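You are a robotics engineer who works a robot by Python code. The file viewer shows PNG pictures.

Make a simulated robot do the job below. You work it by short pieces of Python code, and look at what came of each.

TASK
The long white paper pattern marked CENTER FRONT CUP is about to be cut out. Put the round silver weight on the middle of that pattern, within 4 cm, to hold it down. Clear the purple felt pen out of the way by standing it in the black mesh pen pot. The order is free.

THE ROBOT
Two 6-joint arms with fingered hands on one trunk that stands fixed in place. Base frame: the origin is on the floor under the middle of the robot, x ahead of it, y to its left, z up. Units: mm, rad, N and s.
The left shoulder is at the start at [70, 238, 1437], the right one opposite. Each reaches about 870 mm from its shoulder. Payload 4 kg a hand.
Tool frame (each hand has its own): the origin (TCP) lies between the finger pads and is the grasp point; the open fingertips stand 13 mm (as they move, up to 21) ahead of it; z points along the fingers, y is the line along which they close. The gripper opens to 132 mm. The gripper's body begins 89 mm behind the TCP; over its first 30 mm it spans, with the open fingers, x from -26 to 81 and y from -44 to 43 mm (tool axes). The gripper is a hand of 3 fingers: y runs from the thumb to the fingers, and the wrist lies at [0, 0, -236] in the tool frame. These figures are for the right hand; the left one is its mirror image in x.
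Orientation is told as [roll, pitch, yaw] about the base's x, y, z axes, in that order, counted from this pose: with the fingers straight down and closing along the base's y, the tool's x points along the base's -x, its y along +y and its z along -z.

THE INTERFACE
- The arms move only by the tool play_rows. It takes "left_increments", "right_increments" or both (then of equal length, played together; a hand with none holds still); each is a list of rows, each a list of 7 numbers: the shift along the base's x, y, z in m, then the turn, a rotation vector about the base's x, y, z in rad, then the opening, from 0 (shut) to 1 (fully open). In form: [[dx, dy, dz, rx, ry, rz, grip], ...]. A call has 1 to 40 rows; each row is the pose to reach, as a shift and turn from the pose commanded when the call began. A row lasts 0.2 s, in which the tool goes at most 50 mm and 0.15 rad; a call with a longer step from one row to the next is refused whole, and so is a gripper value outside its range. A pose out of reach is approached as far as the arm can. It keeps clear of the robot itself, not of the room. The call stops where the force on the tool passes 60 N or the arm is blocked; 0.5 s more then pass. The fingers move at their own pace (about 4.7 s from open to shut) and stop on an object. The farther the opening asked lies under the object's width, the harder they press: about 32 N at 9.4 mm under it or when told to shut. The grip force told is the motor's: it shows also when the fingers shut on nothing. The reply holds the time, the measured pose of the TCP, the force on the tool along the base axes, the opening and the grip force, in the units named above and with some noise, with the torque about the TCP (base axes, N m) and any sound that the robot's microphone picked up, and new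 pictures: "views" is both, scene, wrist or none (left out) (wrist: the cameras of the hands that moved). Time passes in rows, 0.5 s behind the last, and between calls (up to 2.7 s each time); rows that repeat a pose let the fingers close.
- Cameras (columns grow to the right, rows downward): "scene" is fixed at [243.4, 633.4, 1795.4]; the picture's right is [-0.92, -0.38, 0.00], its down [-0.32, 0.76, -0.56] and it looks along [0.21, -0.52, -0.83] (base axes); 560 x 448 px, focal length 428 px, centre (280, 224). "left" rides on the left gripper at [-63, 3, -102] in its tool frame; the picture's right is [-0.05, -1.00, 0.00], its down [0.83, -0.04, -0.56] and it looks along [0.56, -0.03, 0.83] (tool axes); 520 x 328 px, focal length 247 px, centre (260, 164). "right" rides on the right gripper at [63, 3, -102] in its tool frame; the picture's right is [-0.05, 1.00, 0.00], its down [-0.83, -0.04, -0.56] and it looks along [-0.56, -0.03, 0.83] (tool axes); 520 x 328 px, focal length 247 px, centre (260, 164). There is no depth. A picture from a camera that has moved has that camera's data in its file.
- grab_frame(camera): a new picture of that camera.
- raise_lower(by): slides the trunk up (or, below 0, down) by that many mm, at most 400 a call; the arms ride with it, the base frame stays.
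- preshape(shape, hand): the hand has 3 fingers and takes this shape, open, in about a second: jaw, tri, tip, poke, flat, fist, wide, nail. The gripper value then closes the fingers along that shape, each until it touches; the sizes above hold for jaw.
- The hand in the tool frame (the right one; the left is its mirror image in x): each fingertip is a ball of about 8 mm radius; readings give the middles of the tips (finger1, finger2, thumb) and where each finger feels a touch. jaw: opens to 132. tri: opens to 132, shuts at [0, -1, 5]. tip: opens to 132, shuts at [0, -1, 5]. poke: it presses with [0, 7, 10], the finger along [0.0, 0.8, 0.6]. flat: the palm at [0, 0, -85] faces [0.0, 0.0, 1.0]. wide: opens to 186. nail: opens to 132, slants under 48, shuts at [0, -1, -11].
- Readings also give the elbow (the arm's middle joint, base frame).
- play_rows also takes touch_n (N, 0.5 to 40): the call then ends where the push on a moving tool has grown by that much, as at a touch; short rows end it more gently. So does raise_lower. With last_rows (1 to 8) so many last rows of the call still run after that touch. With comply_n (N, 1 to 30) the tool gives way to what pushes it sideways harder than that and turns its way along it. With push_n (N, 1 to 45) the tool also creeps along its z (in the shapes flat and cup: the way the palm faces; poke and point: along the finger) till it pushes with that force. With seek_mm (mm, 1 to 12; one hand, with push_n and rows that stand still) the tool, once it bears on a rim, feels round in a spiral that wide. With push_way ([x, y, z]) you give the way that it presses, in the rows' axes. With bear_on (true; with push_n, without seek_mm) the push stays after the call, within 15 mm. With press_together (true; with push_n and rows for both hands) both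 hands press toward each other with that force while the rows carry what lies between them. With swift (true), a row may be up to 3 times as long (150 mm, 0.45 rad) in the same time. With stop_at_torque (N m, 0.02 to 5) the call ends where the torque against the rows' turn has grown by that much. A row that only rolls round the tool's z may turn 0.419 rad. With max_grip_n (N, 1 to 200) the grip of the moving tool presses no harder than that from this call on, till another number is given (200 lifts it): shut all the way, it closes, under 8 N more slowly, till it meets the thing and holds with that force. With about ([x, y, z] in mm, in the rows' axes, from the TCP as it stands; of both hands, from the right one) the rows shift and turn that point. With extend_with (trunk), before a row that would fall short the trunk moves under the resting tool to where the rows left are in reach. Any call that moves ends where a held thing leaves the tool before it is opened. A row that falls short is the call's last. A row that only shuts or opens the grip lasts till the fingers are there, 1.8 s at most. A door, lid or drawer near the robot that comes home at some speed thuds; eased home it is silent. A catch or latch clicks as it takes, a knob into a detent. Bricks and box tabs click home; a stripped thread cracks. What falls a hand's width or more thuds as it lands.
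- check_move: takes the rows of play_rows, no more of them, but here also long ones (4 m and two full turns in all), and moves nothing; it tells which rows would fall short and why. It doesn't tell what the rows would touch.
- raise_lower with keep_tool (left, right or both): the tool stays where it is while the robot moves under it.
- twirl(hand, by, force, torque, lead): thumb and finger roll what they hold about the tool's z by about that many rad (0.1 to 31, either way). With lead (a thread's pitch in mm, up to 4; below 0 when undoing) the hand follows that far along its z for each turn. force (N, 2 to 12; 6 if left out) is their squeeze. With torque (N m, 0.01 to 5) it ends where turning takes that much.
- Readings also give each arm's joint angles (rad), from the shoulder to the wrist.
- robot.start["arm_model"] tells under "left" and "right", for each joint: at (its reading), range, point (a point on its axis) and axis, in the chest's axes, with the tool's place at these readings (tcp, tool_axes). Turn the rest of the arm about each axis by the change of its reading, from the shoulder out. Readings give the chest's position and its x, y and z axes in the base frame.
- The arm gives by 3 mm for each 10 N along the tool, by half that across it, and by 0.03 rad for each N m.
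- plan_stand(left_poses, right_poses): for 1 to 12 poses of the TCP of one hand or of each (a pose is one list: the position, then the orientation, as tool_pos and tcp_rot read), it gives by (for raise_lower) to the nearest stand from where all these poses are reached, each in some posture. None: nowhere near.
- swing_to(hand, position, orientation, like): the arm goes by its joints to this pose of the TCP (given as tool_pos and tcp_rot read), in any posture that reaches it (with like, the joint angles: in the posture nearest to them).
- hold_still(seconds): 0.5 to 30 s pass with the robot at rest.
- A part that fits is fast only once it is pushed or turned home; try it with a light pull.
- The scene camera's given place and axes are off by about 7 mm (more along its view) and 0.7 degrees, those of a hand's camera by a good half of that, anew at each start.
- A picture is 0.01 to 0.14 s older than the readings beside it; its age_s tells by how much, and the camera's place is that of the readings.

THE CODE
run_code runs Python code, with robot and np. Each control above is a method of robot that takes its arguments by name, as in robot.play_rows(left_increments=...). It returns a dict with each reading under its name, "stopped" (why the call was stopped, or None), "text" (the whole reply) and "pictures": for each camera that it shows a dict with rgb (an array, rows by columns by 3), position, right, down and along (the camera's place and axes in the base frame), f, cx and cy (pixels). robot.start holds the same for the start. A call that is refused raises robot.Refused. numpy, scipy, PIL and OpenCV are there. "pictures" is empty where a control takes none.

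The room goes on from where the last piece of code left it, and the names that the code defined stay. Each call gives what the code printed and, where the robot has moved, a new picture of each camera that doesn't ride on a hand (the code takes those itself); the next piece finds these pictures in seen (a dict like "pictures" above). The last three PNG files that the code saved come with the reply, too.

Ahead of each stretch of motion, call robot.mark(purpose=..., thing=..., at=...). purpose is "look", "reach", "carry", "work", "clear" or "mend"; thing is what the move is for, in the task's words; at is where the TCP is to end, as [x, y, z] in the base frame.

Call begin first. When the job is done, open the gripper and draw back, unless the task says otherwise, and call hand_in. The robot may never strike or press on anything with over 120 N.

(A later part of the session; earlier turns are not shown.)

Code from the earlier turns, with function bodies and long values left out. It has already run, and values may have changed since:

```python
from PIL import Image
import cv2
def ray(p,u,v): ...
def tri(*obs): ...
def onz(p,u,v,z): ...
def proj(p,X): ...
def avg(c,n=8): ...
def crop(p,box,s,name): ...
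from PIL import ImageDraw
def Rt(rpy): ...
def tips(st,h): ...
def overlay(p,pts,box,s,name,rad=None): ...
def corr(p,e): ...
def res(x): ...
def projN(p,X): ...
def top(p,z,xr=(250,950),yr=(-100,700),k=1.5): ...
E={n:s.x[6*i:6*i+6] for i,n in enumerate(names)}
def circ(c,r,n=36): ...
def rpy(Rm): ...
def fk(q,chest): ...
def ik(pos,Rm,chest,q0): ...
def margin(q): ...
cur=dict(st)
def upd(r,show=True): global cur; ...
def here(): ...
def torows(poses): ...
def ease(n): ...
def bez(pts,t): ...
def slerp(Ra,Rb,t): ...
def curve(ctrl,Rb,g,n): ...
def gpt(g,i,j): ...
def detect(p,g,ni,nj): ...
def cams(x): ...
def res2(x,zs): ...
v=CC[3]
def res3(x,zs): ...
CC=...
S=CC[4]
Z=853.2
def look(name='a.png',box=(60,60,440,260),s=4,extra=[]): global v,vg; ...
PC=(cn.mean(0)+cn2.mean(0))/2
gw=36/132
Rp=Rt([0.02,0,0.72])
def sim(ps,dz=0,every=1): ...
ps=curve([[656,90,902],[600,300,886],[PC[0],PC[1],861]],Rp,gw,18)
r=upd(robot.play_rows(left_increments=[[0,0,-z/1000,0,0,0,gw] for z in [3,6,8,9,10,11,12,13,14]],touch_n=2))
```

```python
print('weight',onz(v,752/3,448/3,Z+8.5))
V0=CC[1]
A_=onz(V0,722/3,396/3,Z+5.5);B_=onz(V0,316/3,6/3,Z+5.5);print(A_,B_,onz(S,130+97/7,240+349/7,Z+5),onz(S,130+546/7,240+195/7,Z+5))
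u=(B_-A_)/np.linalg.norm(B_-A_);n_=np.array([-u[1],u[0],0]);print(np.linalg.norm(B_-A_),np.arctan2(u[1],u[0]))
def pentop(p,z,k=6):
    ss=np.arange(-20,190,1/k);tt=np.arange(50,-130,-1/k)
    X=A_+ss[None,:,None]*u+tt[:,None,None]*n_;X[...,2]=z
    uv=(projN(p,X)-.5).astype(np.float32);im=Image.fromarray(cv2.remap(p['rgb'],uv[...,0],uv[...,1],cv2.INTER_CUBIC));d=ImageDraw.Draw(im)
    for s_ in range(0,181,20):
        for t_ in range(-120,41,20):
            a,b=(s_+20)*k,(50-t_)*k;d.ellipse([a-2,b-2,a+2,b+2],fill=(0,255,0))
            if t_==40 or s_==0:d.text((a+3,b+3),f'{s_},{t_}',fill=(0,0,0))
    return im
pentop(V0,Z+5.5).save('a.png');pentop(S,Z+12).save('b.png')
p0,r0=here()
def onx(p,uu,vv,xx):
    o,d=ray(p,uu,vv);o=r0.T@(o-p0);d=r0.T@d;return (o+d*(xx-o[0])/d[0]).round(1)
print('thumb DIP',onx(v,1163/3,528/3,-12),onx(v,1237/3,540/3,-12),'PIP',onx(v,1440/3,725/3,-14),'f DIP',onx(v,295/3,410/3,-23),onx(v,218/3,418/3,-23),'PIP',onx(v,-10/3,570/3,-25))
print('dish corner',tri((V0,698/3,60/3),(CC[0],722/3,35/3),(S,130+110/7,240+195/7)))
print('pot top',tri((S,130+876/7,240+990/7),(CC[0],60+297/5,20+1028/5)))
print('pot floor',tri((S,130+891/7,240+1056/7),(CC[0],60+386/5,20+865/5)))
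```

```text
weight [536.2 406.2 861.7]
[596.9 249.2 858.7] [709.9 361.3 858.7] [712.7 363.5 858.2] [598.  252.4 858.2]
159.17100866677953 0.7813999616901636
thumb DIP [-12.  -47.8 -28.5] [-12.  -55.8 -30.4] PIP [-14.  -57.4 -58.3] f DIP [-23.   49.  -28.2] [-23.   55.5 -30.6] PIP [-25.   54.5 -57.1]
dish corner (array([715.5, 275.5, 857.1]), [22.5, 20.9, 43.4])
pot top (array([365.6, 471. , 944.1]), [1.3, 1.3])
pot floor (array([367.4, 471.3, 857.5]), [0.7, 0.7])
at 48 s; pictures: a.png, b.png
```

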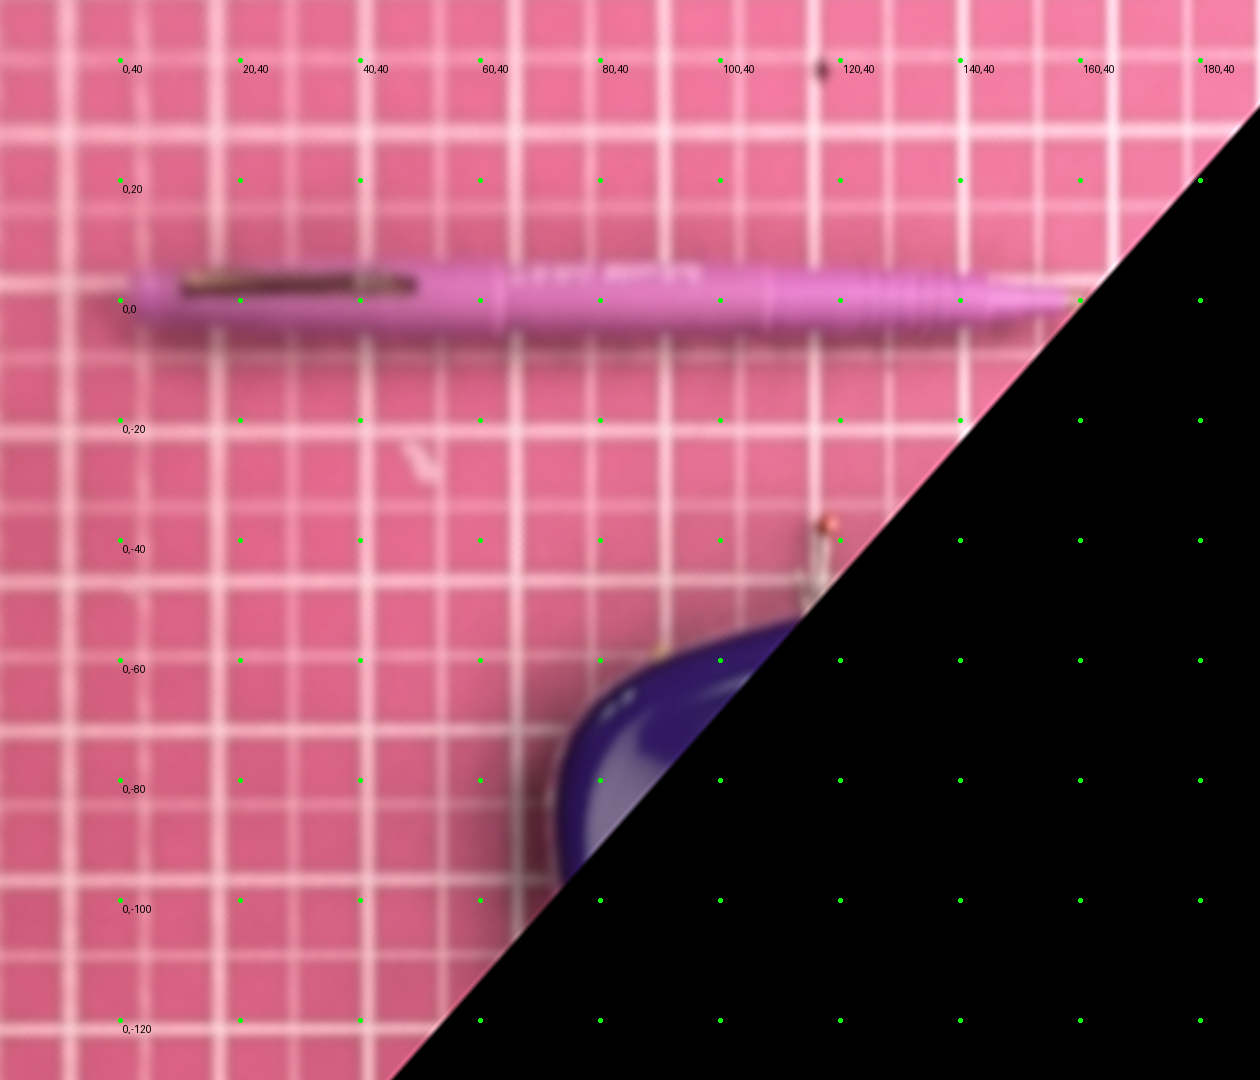

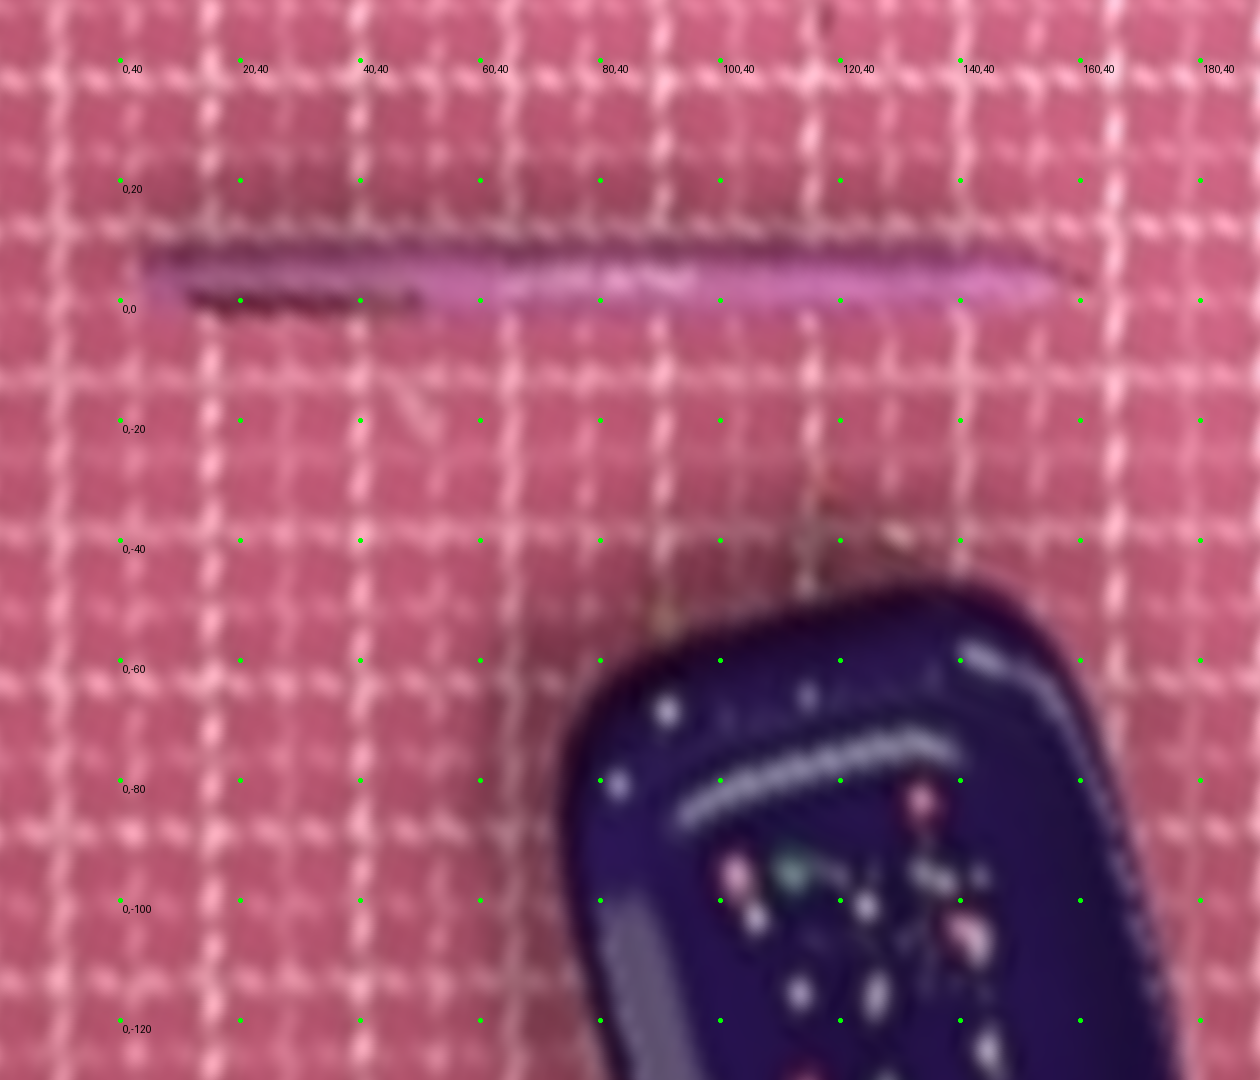

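```python
POT=np.array([366.5,471.2]);sg_=113
Gp=A_+sg_*u+0.8*n_;Rg=Rt([0.015,0,0.781]);print(Gp)
p1=curve([[560,400,893],[660,340,925],[Gp[0],Gp[1],920]],Rg,22/132,9);sim(p1,0,2)
for dz in [-35,-45]:
    print(dz);sim([([Gp[0],Gp[1],z],Rg,0) for z in [880,848]],dz)
def potpose(al,psi,zend,off):
    Rm=Rt([0,-np.radians(90-al),np.radians(psi)]);h=np.array([np.cos(np.radians(psi)),np.sin(np.radians(psi))])
    return np.r_[POT+off*h,zend]-Rm@np.array([sg_,0,-9]),Rm
for dz,psi in [(-40,90),(-40,80),(20,85)]:
    print('--',dz,psi)
    pu,Ru=potpose(20,psi,965,-15);pd,_=potpose(20,psi,866,-15)
    a0=np.r_[Gp[:2],875+dz+40]
    ps=[(bez([a0,a0+[-20,15,110],pu+[90,-30,25],pu],t),slerp(Rg,Ru,min(1,t*1.15)),0) for t in ease(18)]+[(pd,Ru,0)]
    sim(ps,dz,2)
```

```text
[676.5585 329.3509 858.7   ]
0 [542. 406. 875.] [ 0.53  0.44  0.    1.43  0.39 -1.98  2.23] e=0.0 m=0.02 [ 240.  373. 1017.]
2 [568. 393. 890.] [ 0.63  0.37  0.    1.34  0.31 -1.99  2.21] e=0.0 m=0.01 [ 268.  354. 1030.]
4 [624. 361. 911.] [ 0.84  0.25  0.    1.08  0.16 -1.94  2.2 ] e=0.0 m=0.07 [ 319.  316. 1068.]
6 [667. 336. 920.] [ 1.02  0.17  0.    0.78  0.08 -1.82  2.22] e=0.0 m=0.19 [ 353.  292. 1114.]
8 [677. 329. 920.] [ 1.08  0.15  0.    0.68  0.06 -1.77  2.23] e=0.0 m=0.24 [ 361.  287. 1130.]
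-35
0 [677. 329. 880.] [ 1.07  0.15  0.    0.67  0.06 -1.76  2.23] e=0.0 m=0.25 [ 361.  287. 1094.]
1 [677. 329. 848.] [ 1.07  0.15  0.    0.58  0.06 -1.66  2.23] e=0.0 m=0.34 [ 360.  286. 1091.]
-45
0 [677. 329. 880.] [ 1.08  0.15  0.    0.69  0.06 -1.78  2.23] e=0.0 m=0.23 [ 361.  287. 1086.]
1 [677. 329. 848.] [ 1.07  0.15  0.    0.61  0.06 -1.69  2.23] e=0.0 m=0.31 [ 360.  286. 1081.]
-- -40 90
0 [676. 330. 878.] [ 1.06  0.15  0.    0.7   0.05 -1.77  2.24] e=0.0 m=0.24 [ 359.  286. 1085.]
2 [669. 334. 899.] [ 0.99  0.13  0.    0.9  -0.03 -1.86  2.29] e=0.0 m=0.15 [ 350.  281. 1065.]
4 [648. 349. 936.] [ 0.9   0.11  0.    1.18 -0.21 -1.98  2.33] e=0.0 m=0.03 [ 336.  272. 1038.]
6 [606. 375. 980.] [ 0.78  0.07  0.    1.46 -0.49 -2.01  2.31] e=20.1 m=0.00 [ 314.  260. 1007.]
8 [ 548.  411. 1022.] [ 0.63  0.03  0.    1.77 -0.83 -2.01  2.22] e=25.2 m=0.00 [280. 247. 971.]
10 [ 484.  448. 1053.] [ 0.51  0.06  0.    2.01 -1.05 -2.01  2.16] e=10.0 m=0.00 [250. 258. 948.]
12 [ 427.  477. 1069.] [ 0.37  0.15  0.    2.17 -1.16 -1.98  2.21] e=0.0 m=0.03 [211. 285. 929.]
14 [ 388.  495. 1072.] [ 0.25  0.25  0.    2.27 -1.15 -2.01  2.27] e=0.7 m=0.00 [175. 318. 921.]
16 [ 369.  502. 1069.] [ 0.19  0.27  0.    2.32 -1.15 -2.01  2.29] e=10.8 m=0.00 [155. 324. 916.]
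18 [366. 503. 969.] [-0.04  0.29  0.    2.22 -1.03 -1.93  2.64] e=0.0 m=0.08 [ 85. 329. 905.]
-- -40 80
0 [676. 330. 878.] [ 1.06  0.15  0.    0.7   0.05 -1.77  2.24] e=0.0 m=0.24 [ 359.  286. 1085.]
2 [669. 334. 899.] [ 0.98  0.14  0.    0.92 -0.03 -1.86  2.28] e=0.0 m=0.15 [ 349.  281. 1063.]
4 [648. 349. 936.] [ 0.88  0.11  0.    1.22 -0.19 -1.97  2.3 ] e=0.0 m=0.04 [ 333.  275. 1034.]
6 [608. 375. 980.] [ 0.75  0.09  0.    1.52 -0.43 -2.01  2.27] e=15.0 m=0.00 [ 308.  266. 1001.]
8 [ 551.  410. 1022.] [ 0.6   0.06  0.    1.84 -0.73 -2.01  2.17] e=18.3 m=0.00 [274. 259. 967.]
10 [ 488.  447. 1053.] [ 0.47  0.12  0.    2.1  -0.9  -2.01  2.12] e=4.2 m=0.00 [239. 276. 943.]
12 [ 432.  477. 1069.] [ 0.3   0.21  0.    2.28 -0.99 -1.95  2.18] e=0.0 m=0.06 [190. 304. 923.]
14 [ 394.  495. 1072.] [ 0.17  0.35  0.    2.39 -0.95 -1.99  2.28] e=0.0 m=0.01 [148. 349. 922.]
16 [ 375.  502. 1069.] [ 0.1   0.39  0.    2.43 -0.94 -2.01  2.32] e=9.1 m=0.00 [127. 360. 921.]
18 [372. 503. 969.] [-0.15  0.37  0.    2.32 -0.89 -1.85  2.66] e=0.0 m=0.16 [ 52. 355. 914.]
-- 20 85
0 [676. 330. 938.] [ 1.06  0.15  0.    0.7   0.05 -1.77  2.24] e=0.0 m=0.24 [ 359.  286. 1145.]
2 [669. 334. 958.] [ 0.99  0.13  0.    0.91 -0.03 -1.85  2.28] e=0.0 m=0.15 [ 349.  281. 1123.]
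4 [648. 349. 991.] [ 0.88  0.11  0.    1.2  -0.2  -1.96  2.32] e=0.0 m=0.04 [ 333.  273. 1094.]
6 [ 607.  375. 1025.] [ 0.74  0.08  0.    1.5  -0.45 -2.01  2.3 ] e=9.5 m=0.00 [ 306.  265. 1058.]
8 [ 549.  411. 1052.] [ 0.57  0.07  0.    1.8  -0.72 -2.01  2.25] e=9.1 m=0.00 [ 266.  260. 1021.]
10 [ 486.  448. 1069.] [ 0.4   0.11  0.    2.04 -0.91 -1.97  2.25] e=0.0 m=0.03 [218. 273. 991.]
12 [ 430.  477. 1075.] [ 0.2   0.16  0.    2.18 -1.05 -1.88  2.36] e=0.0 m=0.12 [160. 289. 969.]
14 [ 391.  495. 1072.] [ 0.06  0.26  0.    2.27 -1.04 -1.9   2.46] e=0.0 m=0.10 [117. 321. 966.]
16 [ 372.  502. 1069.] [-0.01  0.35  0.    2.33 -0.96 -1.96  2.52] e=0.0 m=0.05 [ 95. 349. 973.]
18 [369. 503. 969.] [-0.18  0.26  0.    2.15 -0.99 -1.75  2.8 ] e=0.0 m=0.20 [ 43. 320. 963.]
at 48 s; pictures: none, as the robot has not moved
```

```python
gp=22/132
robot.mark(purpose='reach',thing='purple felt pen',at=[float(Gp[0]),float(Gp[1]),850])
p1=curve([[560,400,892],[660,340,912],[Gp[0],Gp[1],900]],Rg,gp,9)
rows=torows(p1);ck=robot.check_move(left_increments=rows);print(ck['text'])
if 'every row is in reach' in ck['text']:
    upd(robot.play_rows(left_increments=rows),False)
    upd(robot.raise_lower(by=-22))
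    look(box=(0,0,520,328),s=3,extra=[A_,Gp,B_]);pentop(v,Z+5.5).save('b.png')
```

```text
every row is in reach
left fingertips at the last pose, as now bent (base frame): [[660.0, 364.0, 905.0], [642.0, 348.0, 905.0], [704.0, 303.0, 905.0]]
time_s: 52.0
left_tool_pos: [675.9, 330.7, 878.5]
left_tcp_rot: [0.019, 0.0, 0.784]
left_wrist_force: [-0.8, 0.7, 0.5]
left_ft_torque: [0.01, -0.03, 0.03]
left_width: 21.2
left_gripper_force: 0.1
left_shape: nail
left_fingertips: [[-12.2, 19.9, -11.4], [11.4, 19.1, -11.3], [0.4, -19.5, -11.2]]
left_joint angles: [1.061, 0.154, 0.0, 0.648, 0.063, -1.721, 2.229]
left_elbow: [361.6, 287.5, 1101.4]
trunk travel left (down, up): [-676.0, 264.0]
chest position: [3.9, 0.1, 1231.0]
at 52 s; pictures: scene, a.png, b.png
```

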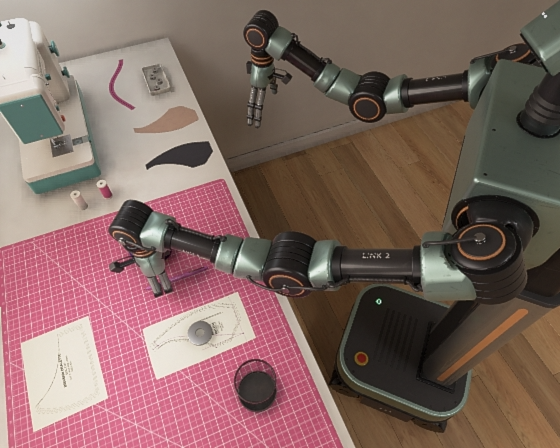

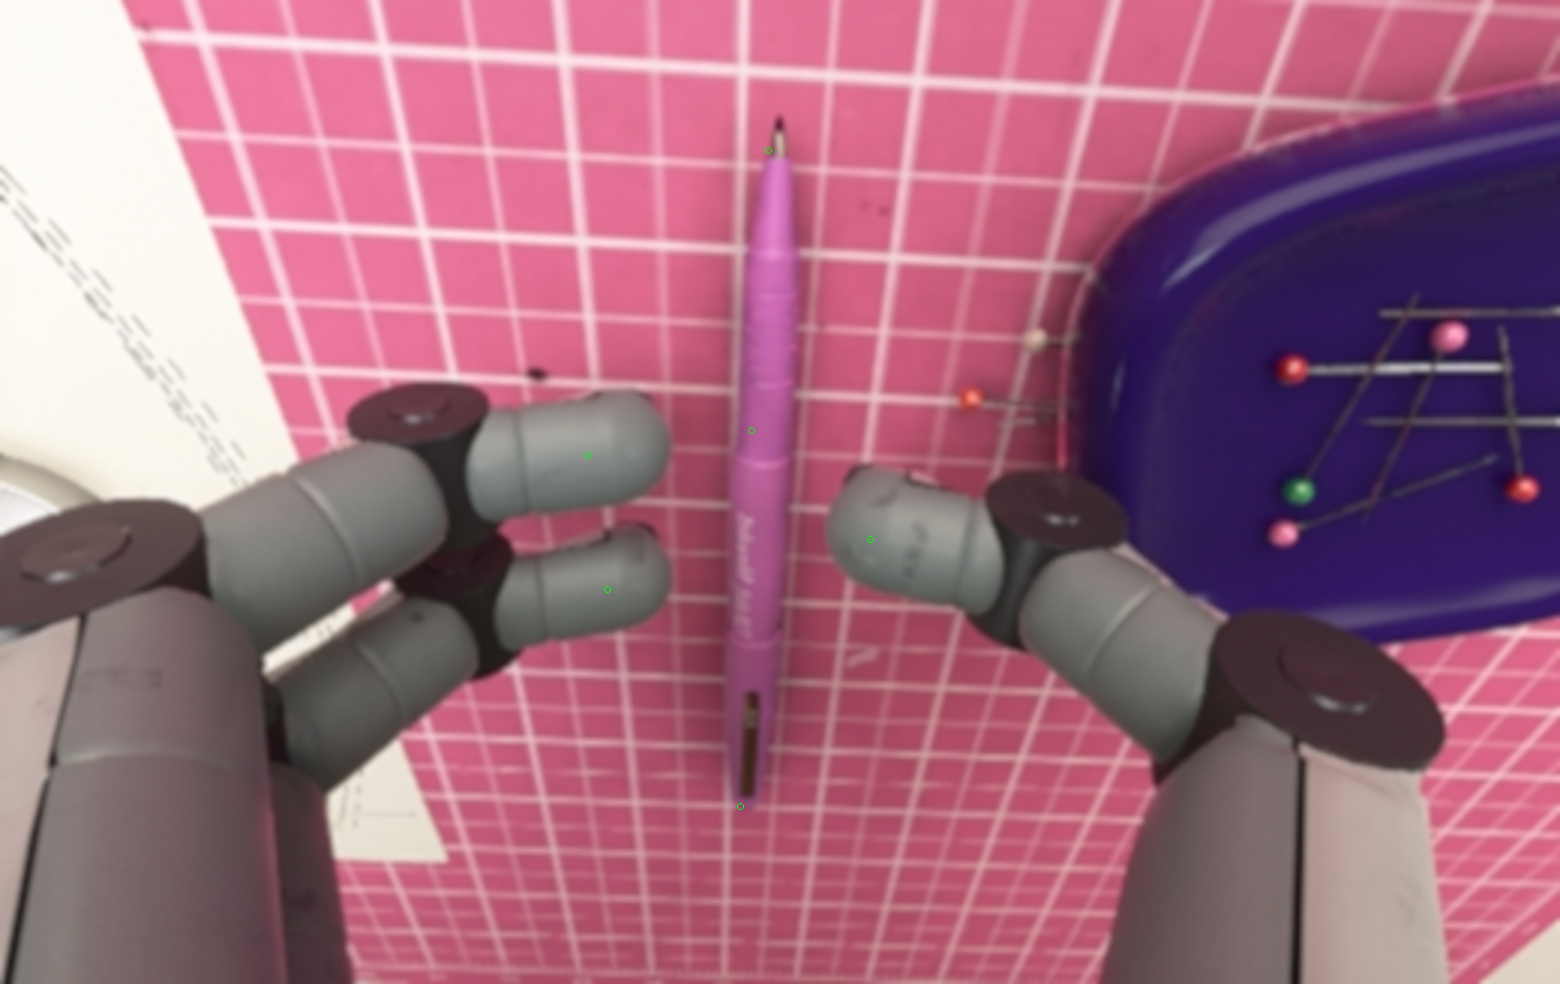

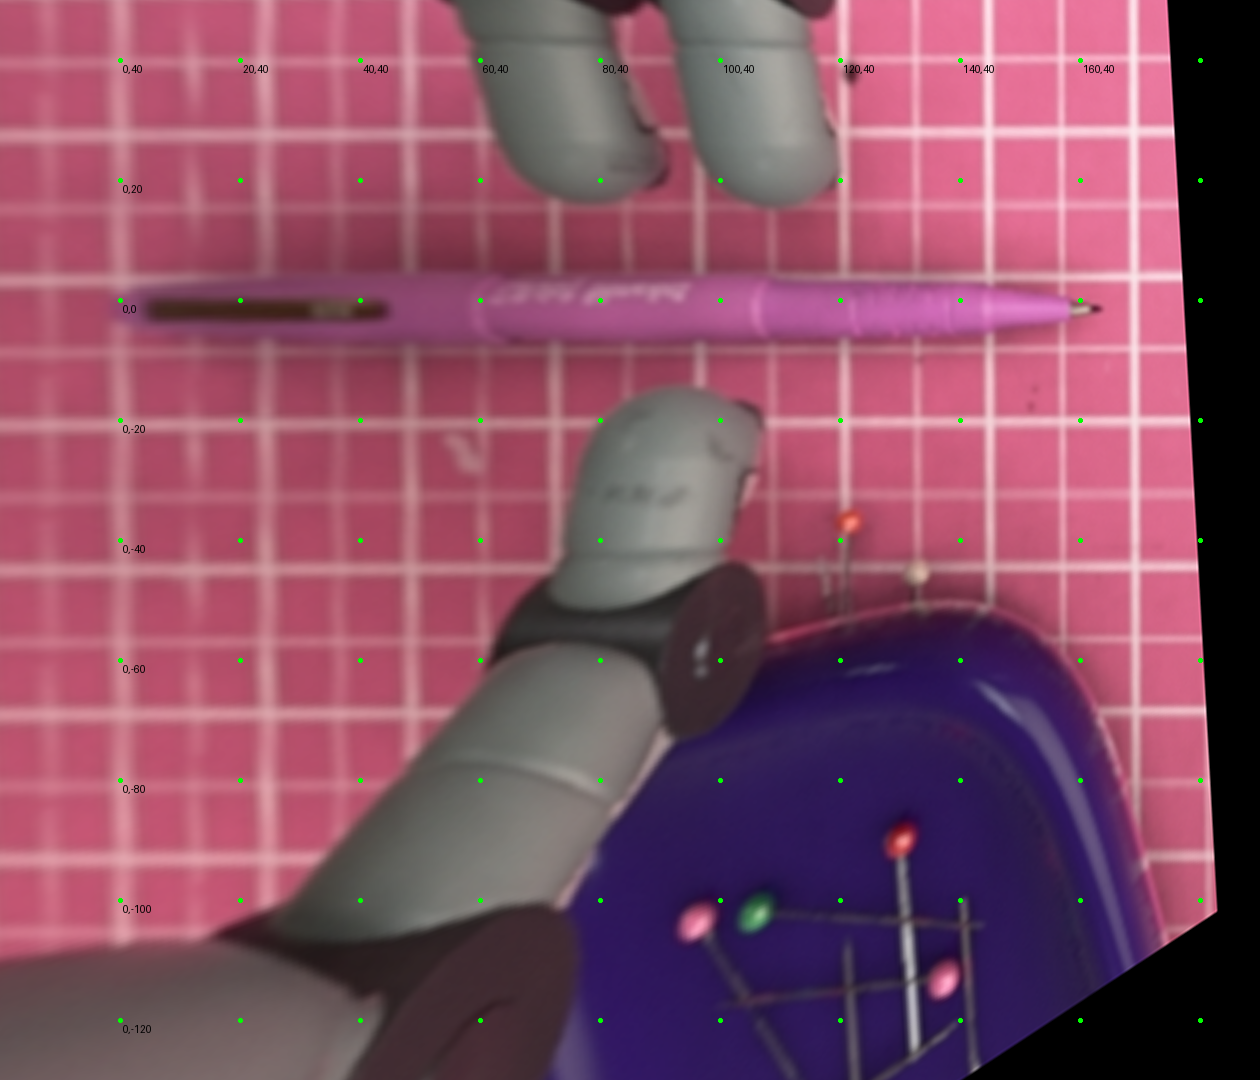

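```python
Gp=A_+sg_*u-0.8*n_
upd(robot.play_rows(left_increments=torows([([Gp[0],Gp[1],z],Rg,gp) for z in [873,864,856,852]])),False)
upd(robot.play_rows(left_increments=[[0,0,0,0,0,0,gp]]*4,push_n=4))
upd(robot.play_rows(left_increments=[[0,0,0,0,0,0,0]]*3,push_n=4,max_grip_n=6))
look()
```

```text
time_s: 54.3
left_tool_pos: [679.5, 330.2, 850.5]
left_tcp_rot: [0.009, -0.001, 0.781]
left_wrist_force: [-2.2, 2.8, 2.5]
left_mean force: [-1.99, 1.1, 2.29]
left_ft_torque: [-0.15, -0.14, 0.02]
left_width: 22.0
left_gripper_force: 0.0
left_shape: nail
left_fingertips: [[-12.2, 19.9, -11.4], [11.4, 19.1, -11.3], [0.4, -19.5, -11.2]]
left_touch: [-, -, [-0.7, -54.1, -23.3]]
left_joint angles: [1.073, 0.148, 0.0, 0.538, 0.063, -1.618, 2.225]
left_elbow: [363.2, 284.0, 1106.2]
left joints allow a turn about the tool's z of: [5.236, -0.698]
trunk travel left (down, up): [-676.0, 264.0]
chest position: [3.5, 0.3, 1231.0]
time_s: 56.0
left_tool_pos: [678.2, 327.4, 849.3]
left_tcp_rot: [0.013, 0.002, 0.782]
left_wrist_force: [-0.2, -0.9, 2.4]
left_mean force: [-0.46, -0.39, 3.22]
left_ft_torque: [0.02, 0.01, 0.02]
left_width: 6.6
left_gripper_force: 6.2
left_shape: nail
left_fingertips: [[-12.1, 8.6, -10.9], [12.9, 10.1, -11.9], [0.4, -14.0, -12.4]]
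left_touch: [[-11.2, 5.8, -7.4], [10.2, 3.8, -9.6], [0.1, -8.3, -9.4]]
left_joint angles: [1.084, 0.145, 0.0, 0.511, 0.058, -1.607, 2.227]
left_elbow: [365.5, 285.6, 1109.3]
left joints allow a turn about the tool's z of: [5.236, -0.698]
trunk travel left (down, up): [-676.0, 264.0]
chest position: [3.8, -0.3, 1231.0]
at 56 s; pictures: scene, a.png
```

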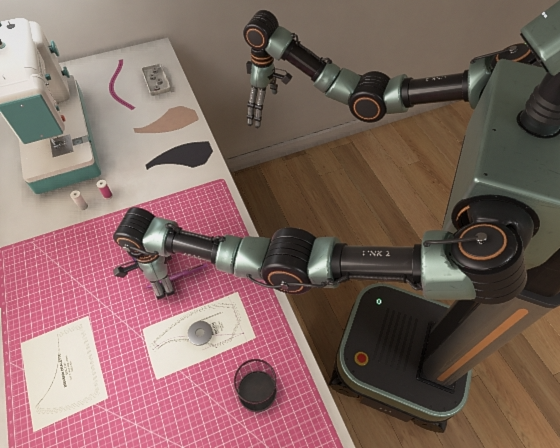

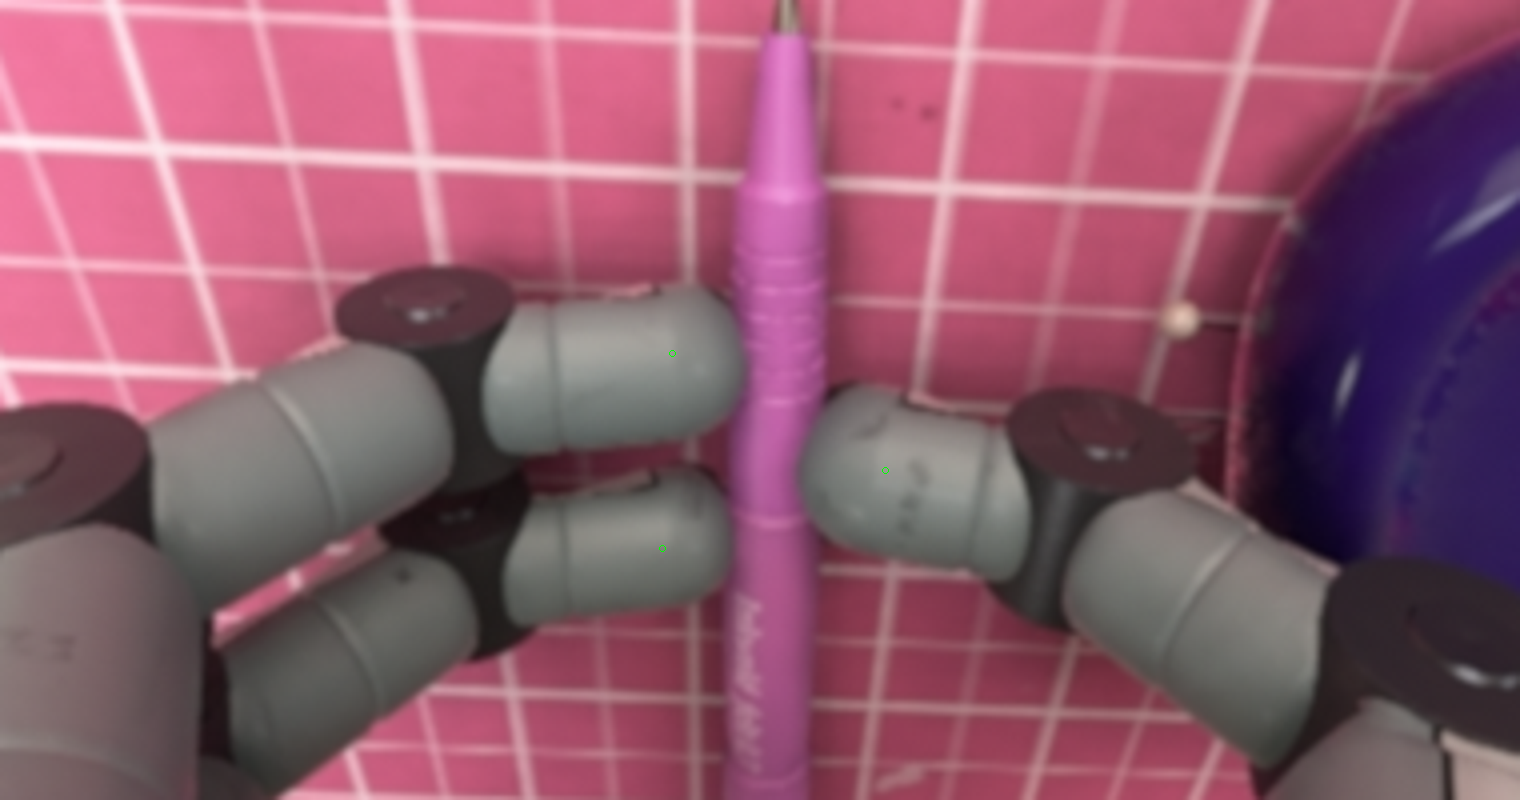

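```python
pd,Ru=potpose(20,85,866,-15)
robot.mark(purpose='carry',thing='purple felt pen',at=[float(a) for a in pd])
upd(robot.play_rows(left_increments=[[0,0,z/1000,0,0,0,0] for z in [3,7,13,20]]))
look(box=(0,0,520,328),s=3)
```

```text
time_s: 57.2
left_tool_pos: [678.4, 327.9, 867.1]
left_tcp_rot: [0.013, 0.0, 0.782]
left_wrist_force: [-0.3, 0.4, 0.4]
left_ft_torque: [-0.01, 0.0, 0.03]
left_width: 5.4
left_gripper_force: 6.2
left_shape: nail
left_fingertips: [[-12.1, 8.6, -10.9], [11.9, 10.0, -10.8], [0.4, -14.0, -12.4]]
left_touch: [[-12.2, 2.9, -10.0], [11.5, 2.3, -8.6], [-0.4, -6.1, -10.8]]
left_joint angles: [1.065, 0.147, 0.0, 0.609, 0.061, -1.684, 2.232]
left_elbow: [362.0, 282.7, 1101.9]
left joints allow a turn about the tool's z of: [5.236, -0.698]
trunk travel left (down, up): [-676.0, 264.0]
chest position: [4.4, 0.1, 1230.9]
at 57 s; pictures: scene, a.png
```

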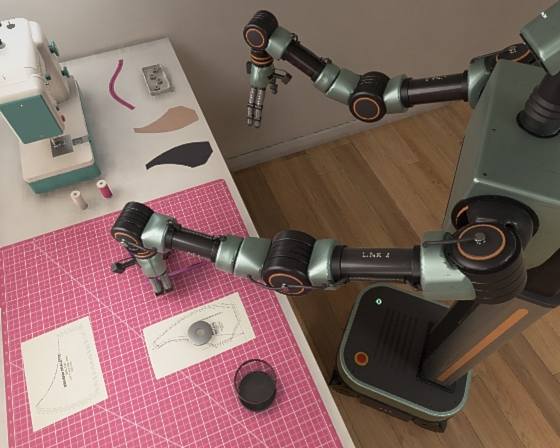

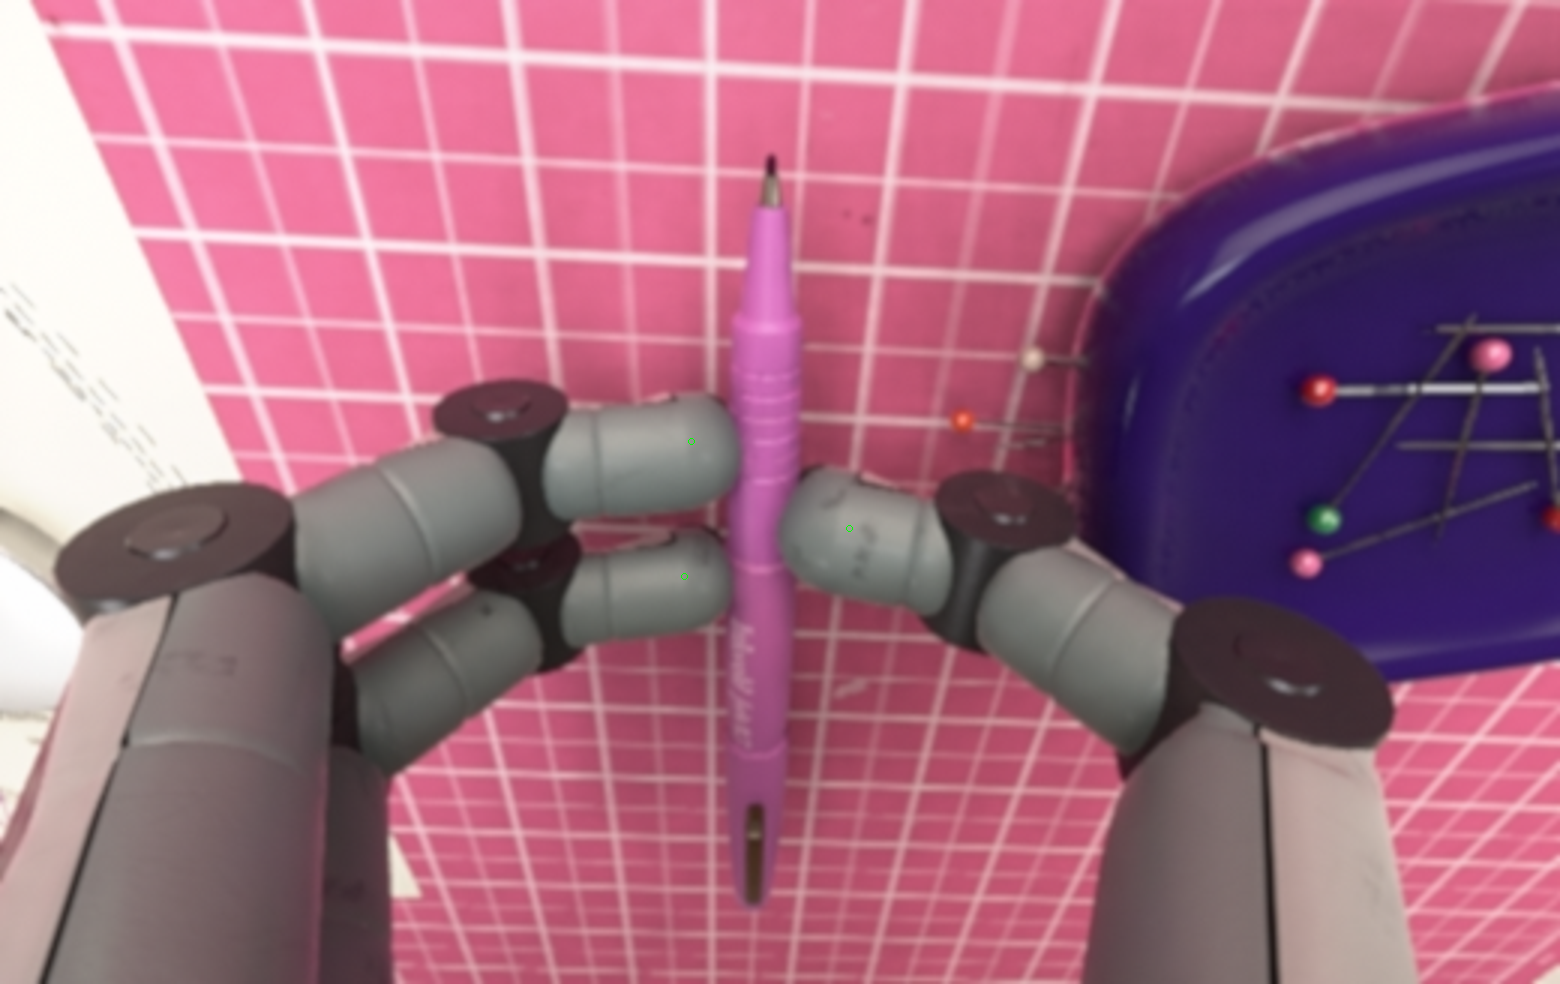

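```python
p0,r0=here()
def onzt(p,uu,vv,zz):
    p0,r0=here();o,d=ray(p,uu,vv);o=r0.T@(o-p0);d=r0.T@d;return (o+d*(zz-o[2])/d[2]).round(1)
print(onzt(v,771/3,154/3,-9.3),onzt(v,753/3,909/3,-9.3))
PE=np.array([113,-1.5,-9.3]);PT=np.array([-50,-1.5,-9.3])
def potpose(al,psi,zend,off):
    Rm=Rt([0,-np.radians(90-al),np.radians(psi)]);h=np.array([np.cos(np.radians(psi)),np.sin(np.radians(psi))])
    return np.r_[POT+off*h,zend]-Rm@PE,Rm
def carry(a0,r0,pu,Ru,n=20):
    tt=np.arange(1,n+1)/n;tr=1-(1-tt)**3*(1+3*tt)
    return [(bez([a0,a0+[-10,15,70],pu+[90,-20,15],pu],t),slerp(r0,Ru,t2),0) for t,t2 in zip(ease(n),tr)]
for dz,psi in [(90,82)]:
    pu,Ru=potpose(20,psi,965,-16);pd,_=potpose(20,psi,864,-16)
    ps=carry(p0+[0,0,dz],r0,pu,Ru)
    sim(ps+[(pd,Ru,0)],dz)
    print(np.array([p+Rm@PE for p,Rm,g in ps]).round())
```

```text
[-48.1  -0.4  -9.3] [112.6  -3.9  -9.3]
0 [678. 328. 959.] [ 1.05  0.14  0.    0.64  0.05 -1.69  2.24] e=0.0 m=0.31 [ 359.  283. 1190.]
1 [677. 329. 963.] [ 1.01  0.13  0.    0.74  0.01 -1.72  2.27] e=0.0 m=0.28 [ 353.  280. 1177.]
2 [674. 332. 970.] [ 0.95  0.11  0.    0.86 -0.06 -1.75  2.31] e=0.0 m=0.25 [ 346.  274. 1161.]
3 [669. 336. 978.] [ 0.89  0.09  0.    0.99 -0.15 -1.78  2.35] e=0.0 m=0.22 [ 336.  267. 1144.]
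4 [660. 343. 989.] [ 0.83  0.07  0.    1.12 -0.26 -1.81  2.37] e=0.0 m=0.20 [ 325.  260. 1127.]
5 [ 647.  353. 1000.] [ 0.76  0.05  0.    1.26 -0.38 -1.83  2.39] e=0.0 m=0.18 [ 311.  253. 1110.]
6 [ 630.  365. 1012.] [ 0.69  0.03  0.    1.39 -0.51 -1.84  2.39] e=0.0 m=0.17 [ 295.  246. 1092.]
7 [ 608.  379. 1023.] [ 0.61  0.01  0.    1.52 -0.63 -1.84  2.39] e=0.0 m=0.17 [ 276.  241. 1075.]
8 [ 582.  396. 1034.] [ 0.52  0.01  0.    1.64 -0.74 -1.83  2.39] e=0.0 m=0.18 [ 255.  240. 1059.]
9 [ 554.  413. 1044.] [ 0.44  0.01  0.    1.76 -0.83 -1.81  2.39] e=0.0 m=0.19 [ 232.  241. 1044.]
10 [ 524.  431. 1053.] [ 0.35  0.03  0.    1.87 -0.9  -1.79  2.4 ] e=0.0 m=0.21 [ 207.  247. 1031.]
11 [ 495.  448. 1060.] [ 0.26  0.06  0.    1.97 -0.95 -1.78  2.42] e=0.0 m=0.23 [ 181.  257. 1020.]
12 [ 467.  463. 1065.] [ 0.18  0.1   0.    2.05 -0.97 -1.78  2.45] e=0.0 m=0.23 [ 155.  270. 1013.]
13 [ 441.  475. 1068.] [ 0.1   0.15  0.    2.12 -0.98 -1.78  2.49] e=0.0 m=0.23 [ 131.  286. 1009.]
14 [ 419.  485. 1070.] [ 0.03  0.2   0.    2.18 -0.97 -1.79  2.53] e=0.0 m=0.22 [ 108.  302. 1008.]
15 [ 401.  493. 1070.] [-0.03  0.25  0.    2.22 -0.97 -1.8   2.58] e=0.0 m=0.20 [  89.  316. 1010.]
16 [ 387.  498. 1070.] [-0.08  0.28  0.    2.25 -0.96 -1.82  2.61] e=0.0 m=0.19 [  73.  328. 1012.]
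17 [ 377.  501. 1069.] [-0.12  0.31  0.    2.28 -0.94 -1.83  2.64] e=0.0 m=0.18 [  63.  336. 1015.]
18 [ 371.  502. 1068.] [-0.14  0.33  0.    2.29 -0.94 -1.84  2.66] e=0.0 m=0.17 [  56.  341. 1017.]
19 [ 369.  502. 1068.] [-0.15  0.34  0.    2.29 -0.93 -1.84  2.66] e=0.0 m=0.17 [  54.  343. 1017.]
20 [369. 502. 967.] [-0.25  0.22  0.    2.06 -1.   -1.62  2.92] e=0.0 m=0.08 [  20.  309. 1011.]
[[600. 247. 966.]
 [600. 246. 965.]
 [600. 246. 964.]
 [599. 249. 963.]
 [595. 254. 962.]
 [588. 264. 962.]
 [577. 277. 962.]
 [562. 295. 963.]
 [543. 315. 965.]
 [522. 338. 966.]
 [498. 361. 968.]
 [474. 382. 969.]
 [451. 402. 970.]
 [429. 419. 971.]
 [410. 433. 970.]
 [394. 443. 969.]
 [381. 449. 968.]
 [372. 453. 966.]
 [366. 455. 965.]
 [364. 455. 965.]]
at 57 s; pictures: none, as the robot has not moved
```

```python
PE=np.array([113,-3.5,-9.3]);PT=np.array([-48.5,-0.5,-9.3])
pu,Ru=potpose(20,82,965,-16);pd,_=potpose(20,82,864,-16)
robot.mark(purpose='carry',thing='purple felt pen',at=[float(a) for a in pd])
r=upd(robot.raise_lower(by=80),False)
p0,r0=here();rows=torows(carry(p0,r0,pu,Ru));ck=robot.check_move(left_increments=rows);print(ck['text'])
if not r['stopped'] and 'every row is in reach' in ck['text']:
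    upd(robot.play_rows(left_increments=rows))
p0,r0=here()
look(box=(0,0,520,328),s=3,extra=[p0+r0@PE,p0+r0@PT]+circ([*POT,944],40)+circ([*POT,857],40,18))
sc=corr(avg('scene',4),E['scene']);overlay(sc,[p0+r0@PE,p0+r0@PT]+circ([*POT,944],40),(180,290,340,448),6,'b.png')
```

```text
every row is in reach
left fingertips at the last pose, as now bent (base frame): [[357.0, 497.0, 1084.0], [356.0, 489.0, 1061.0], [378.0, 488.0, 1073.0]]
time_s: 63.7
left_tool_pos: [367.1, 501.7, 1067.3]
left_tcp_rot: [0.01, -1.223, 1.421]
left_wrist_force: [0.3, 0.0, 0.3]
left_ft_torque: [-0.04, -0.01, -0.04]
left_width: 4.7
left_gripper_force: 6.4
left_shape: nail
left_fingertips: [[-12.5, 9.2, -9.8], [11.8, 9.1, -11.4], [0.2, -13.0, -11.9]]
left_touch: [[-11.7, 3.3, -9.7], [11.3, 3.0, -9.5], [-0.4, -6.1, -10.1]]
left_joint angles: [-0.143, 0.349, 0.0, 2.316, -0.925, -1.861, 2.646]
left_elbow: [55.4, 346.3, 1005.8]
left joints allow a turn about the tool's z of: [5.585, -0.349]
trunk travel left (down, up): [-756.0, 184.0]
chest position: [3.3, 0.3, 1310.9]
at 64 s; pictures: scene, a.png, b.png
```

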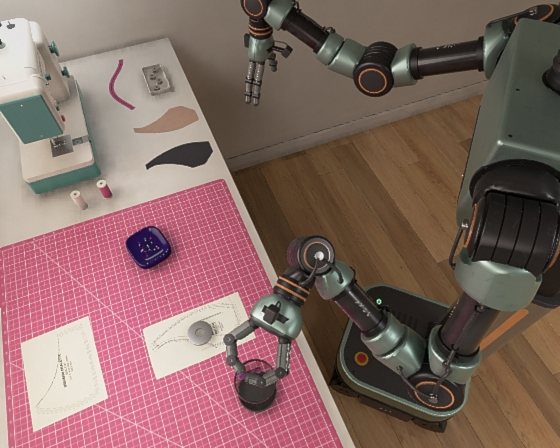

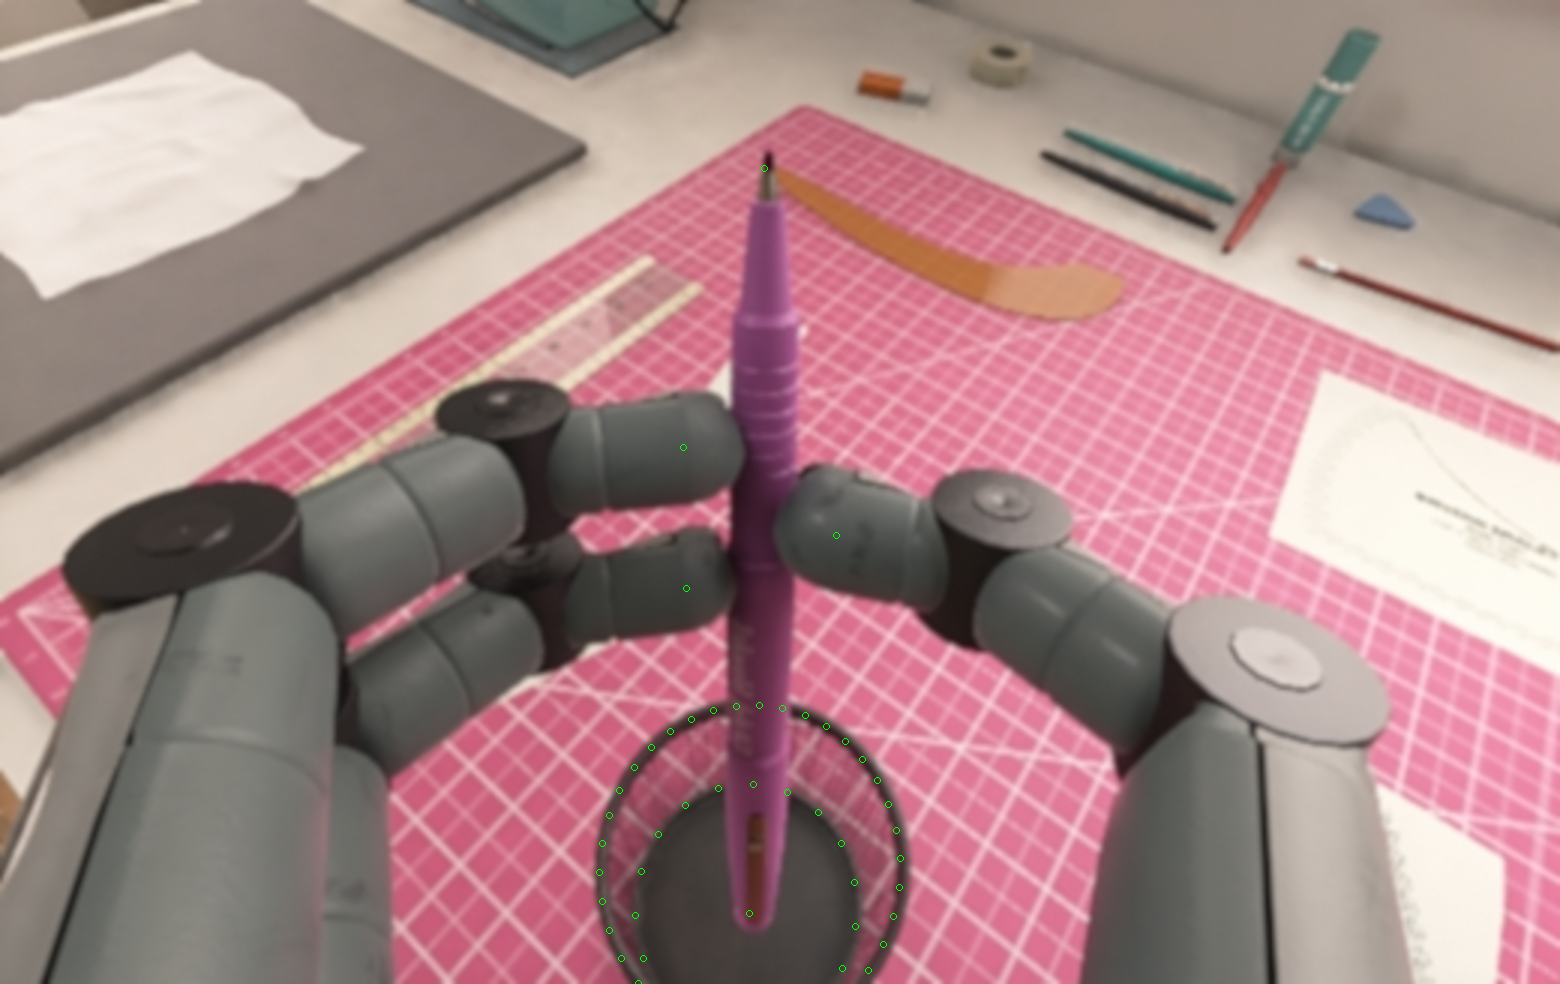

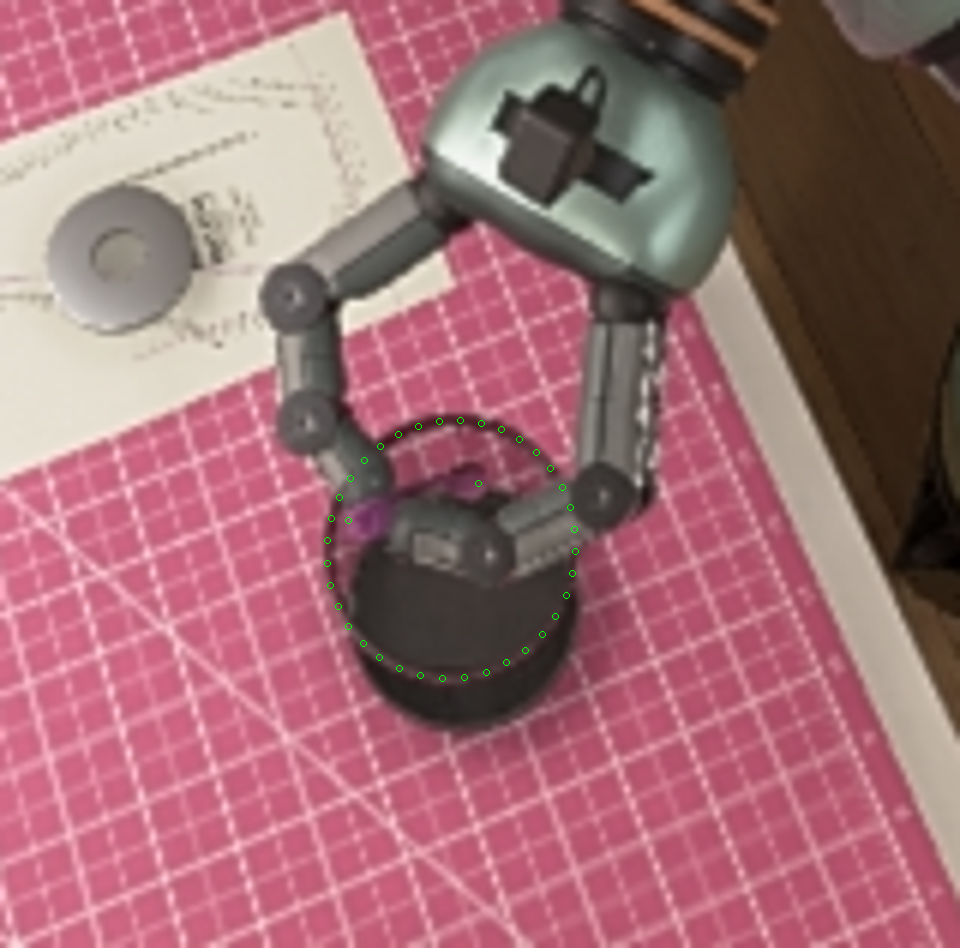

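```python
e_,_=tri((v,752/3,926/3),(sc,180+473/6,290+480/6));print(e_,_,r0.T@(e_-p0))
tgt=np.array([368.5,503.5,970.5])
ps=curve([tgt+[0,0,10]],r0,0,7);rows=torows(ps)
ck=robot.check_move(left_increments=torows(ps+[(tgt,r0,0)]));print(ck['text'])
if 'every row is in reach' in ck['text']:
    upd(robot.play_rows(left_increments=rows),False)
    upd(robot.play_rows(left_increments=torows([(tgt+[0,0,d],r0,0) for d in [6,3,0]]),touch_n=2))
p0,r0=here()
look(box=(0,0,520,328),s=3,extra=circ([*POT,944],40))
```

```text
[365.1 452.7 959.8] [1.1, 1.1] [117.6788  -5.2428  -9.2449]
every row is in reach
left fingertips at the last pose, as now bent (base frame): [[359.0, 500.0, 987.0], [357.0, 491.0, 964.0], [379.0, 491.0, 976.0]]
time_s: 66.6
left_tool_pos: [367.9, 503.8, 970.6]
left_tcp_rot: [0.008, -1.223, 1.421]
left_wrist_force: [-0.6, 0.3, 0.0]
left_ft_torque: [0.0, -0.01, 0.03]
left_width: 4.8
left_gripper_force: 5.6
left_shape: nail
left_fingertips: [[-12.6, 9.0, -11.5], [12.0, 9.7, -10.4], [0.2, -13.0, -11.9]]
left_touch: [[-11.4, 2.4, -8.5], [11.3, 3.8, -8.8], [0.2, -6.1, -9.8]]
left_joint angles: [-0.248, 0.241, 0.0, 2.089, -0.986, -1.637, 2.894]
left_elbow: [23.7, 314.9, 1000.6]
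left joints allow a turn about the tool's z of: [5.76, 0.0]
trunk travel left (down, up): [-756.0, 184.0]
chest position: [3.3, 0.2, 1310.9]
at 67 s; pictures: scene, a.png
```

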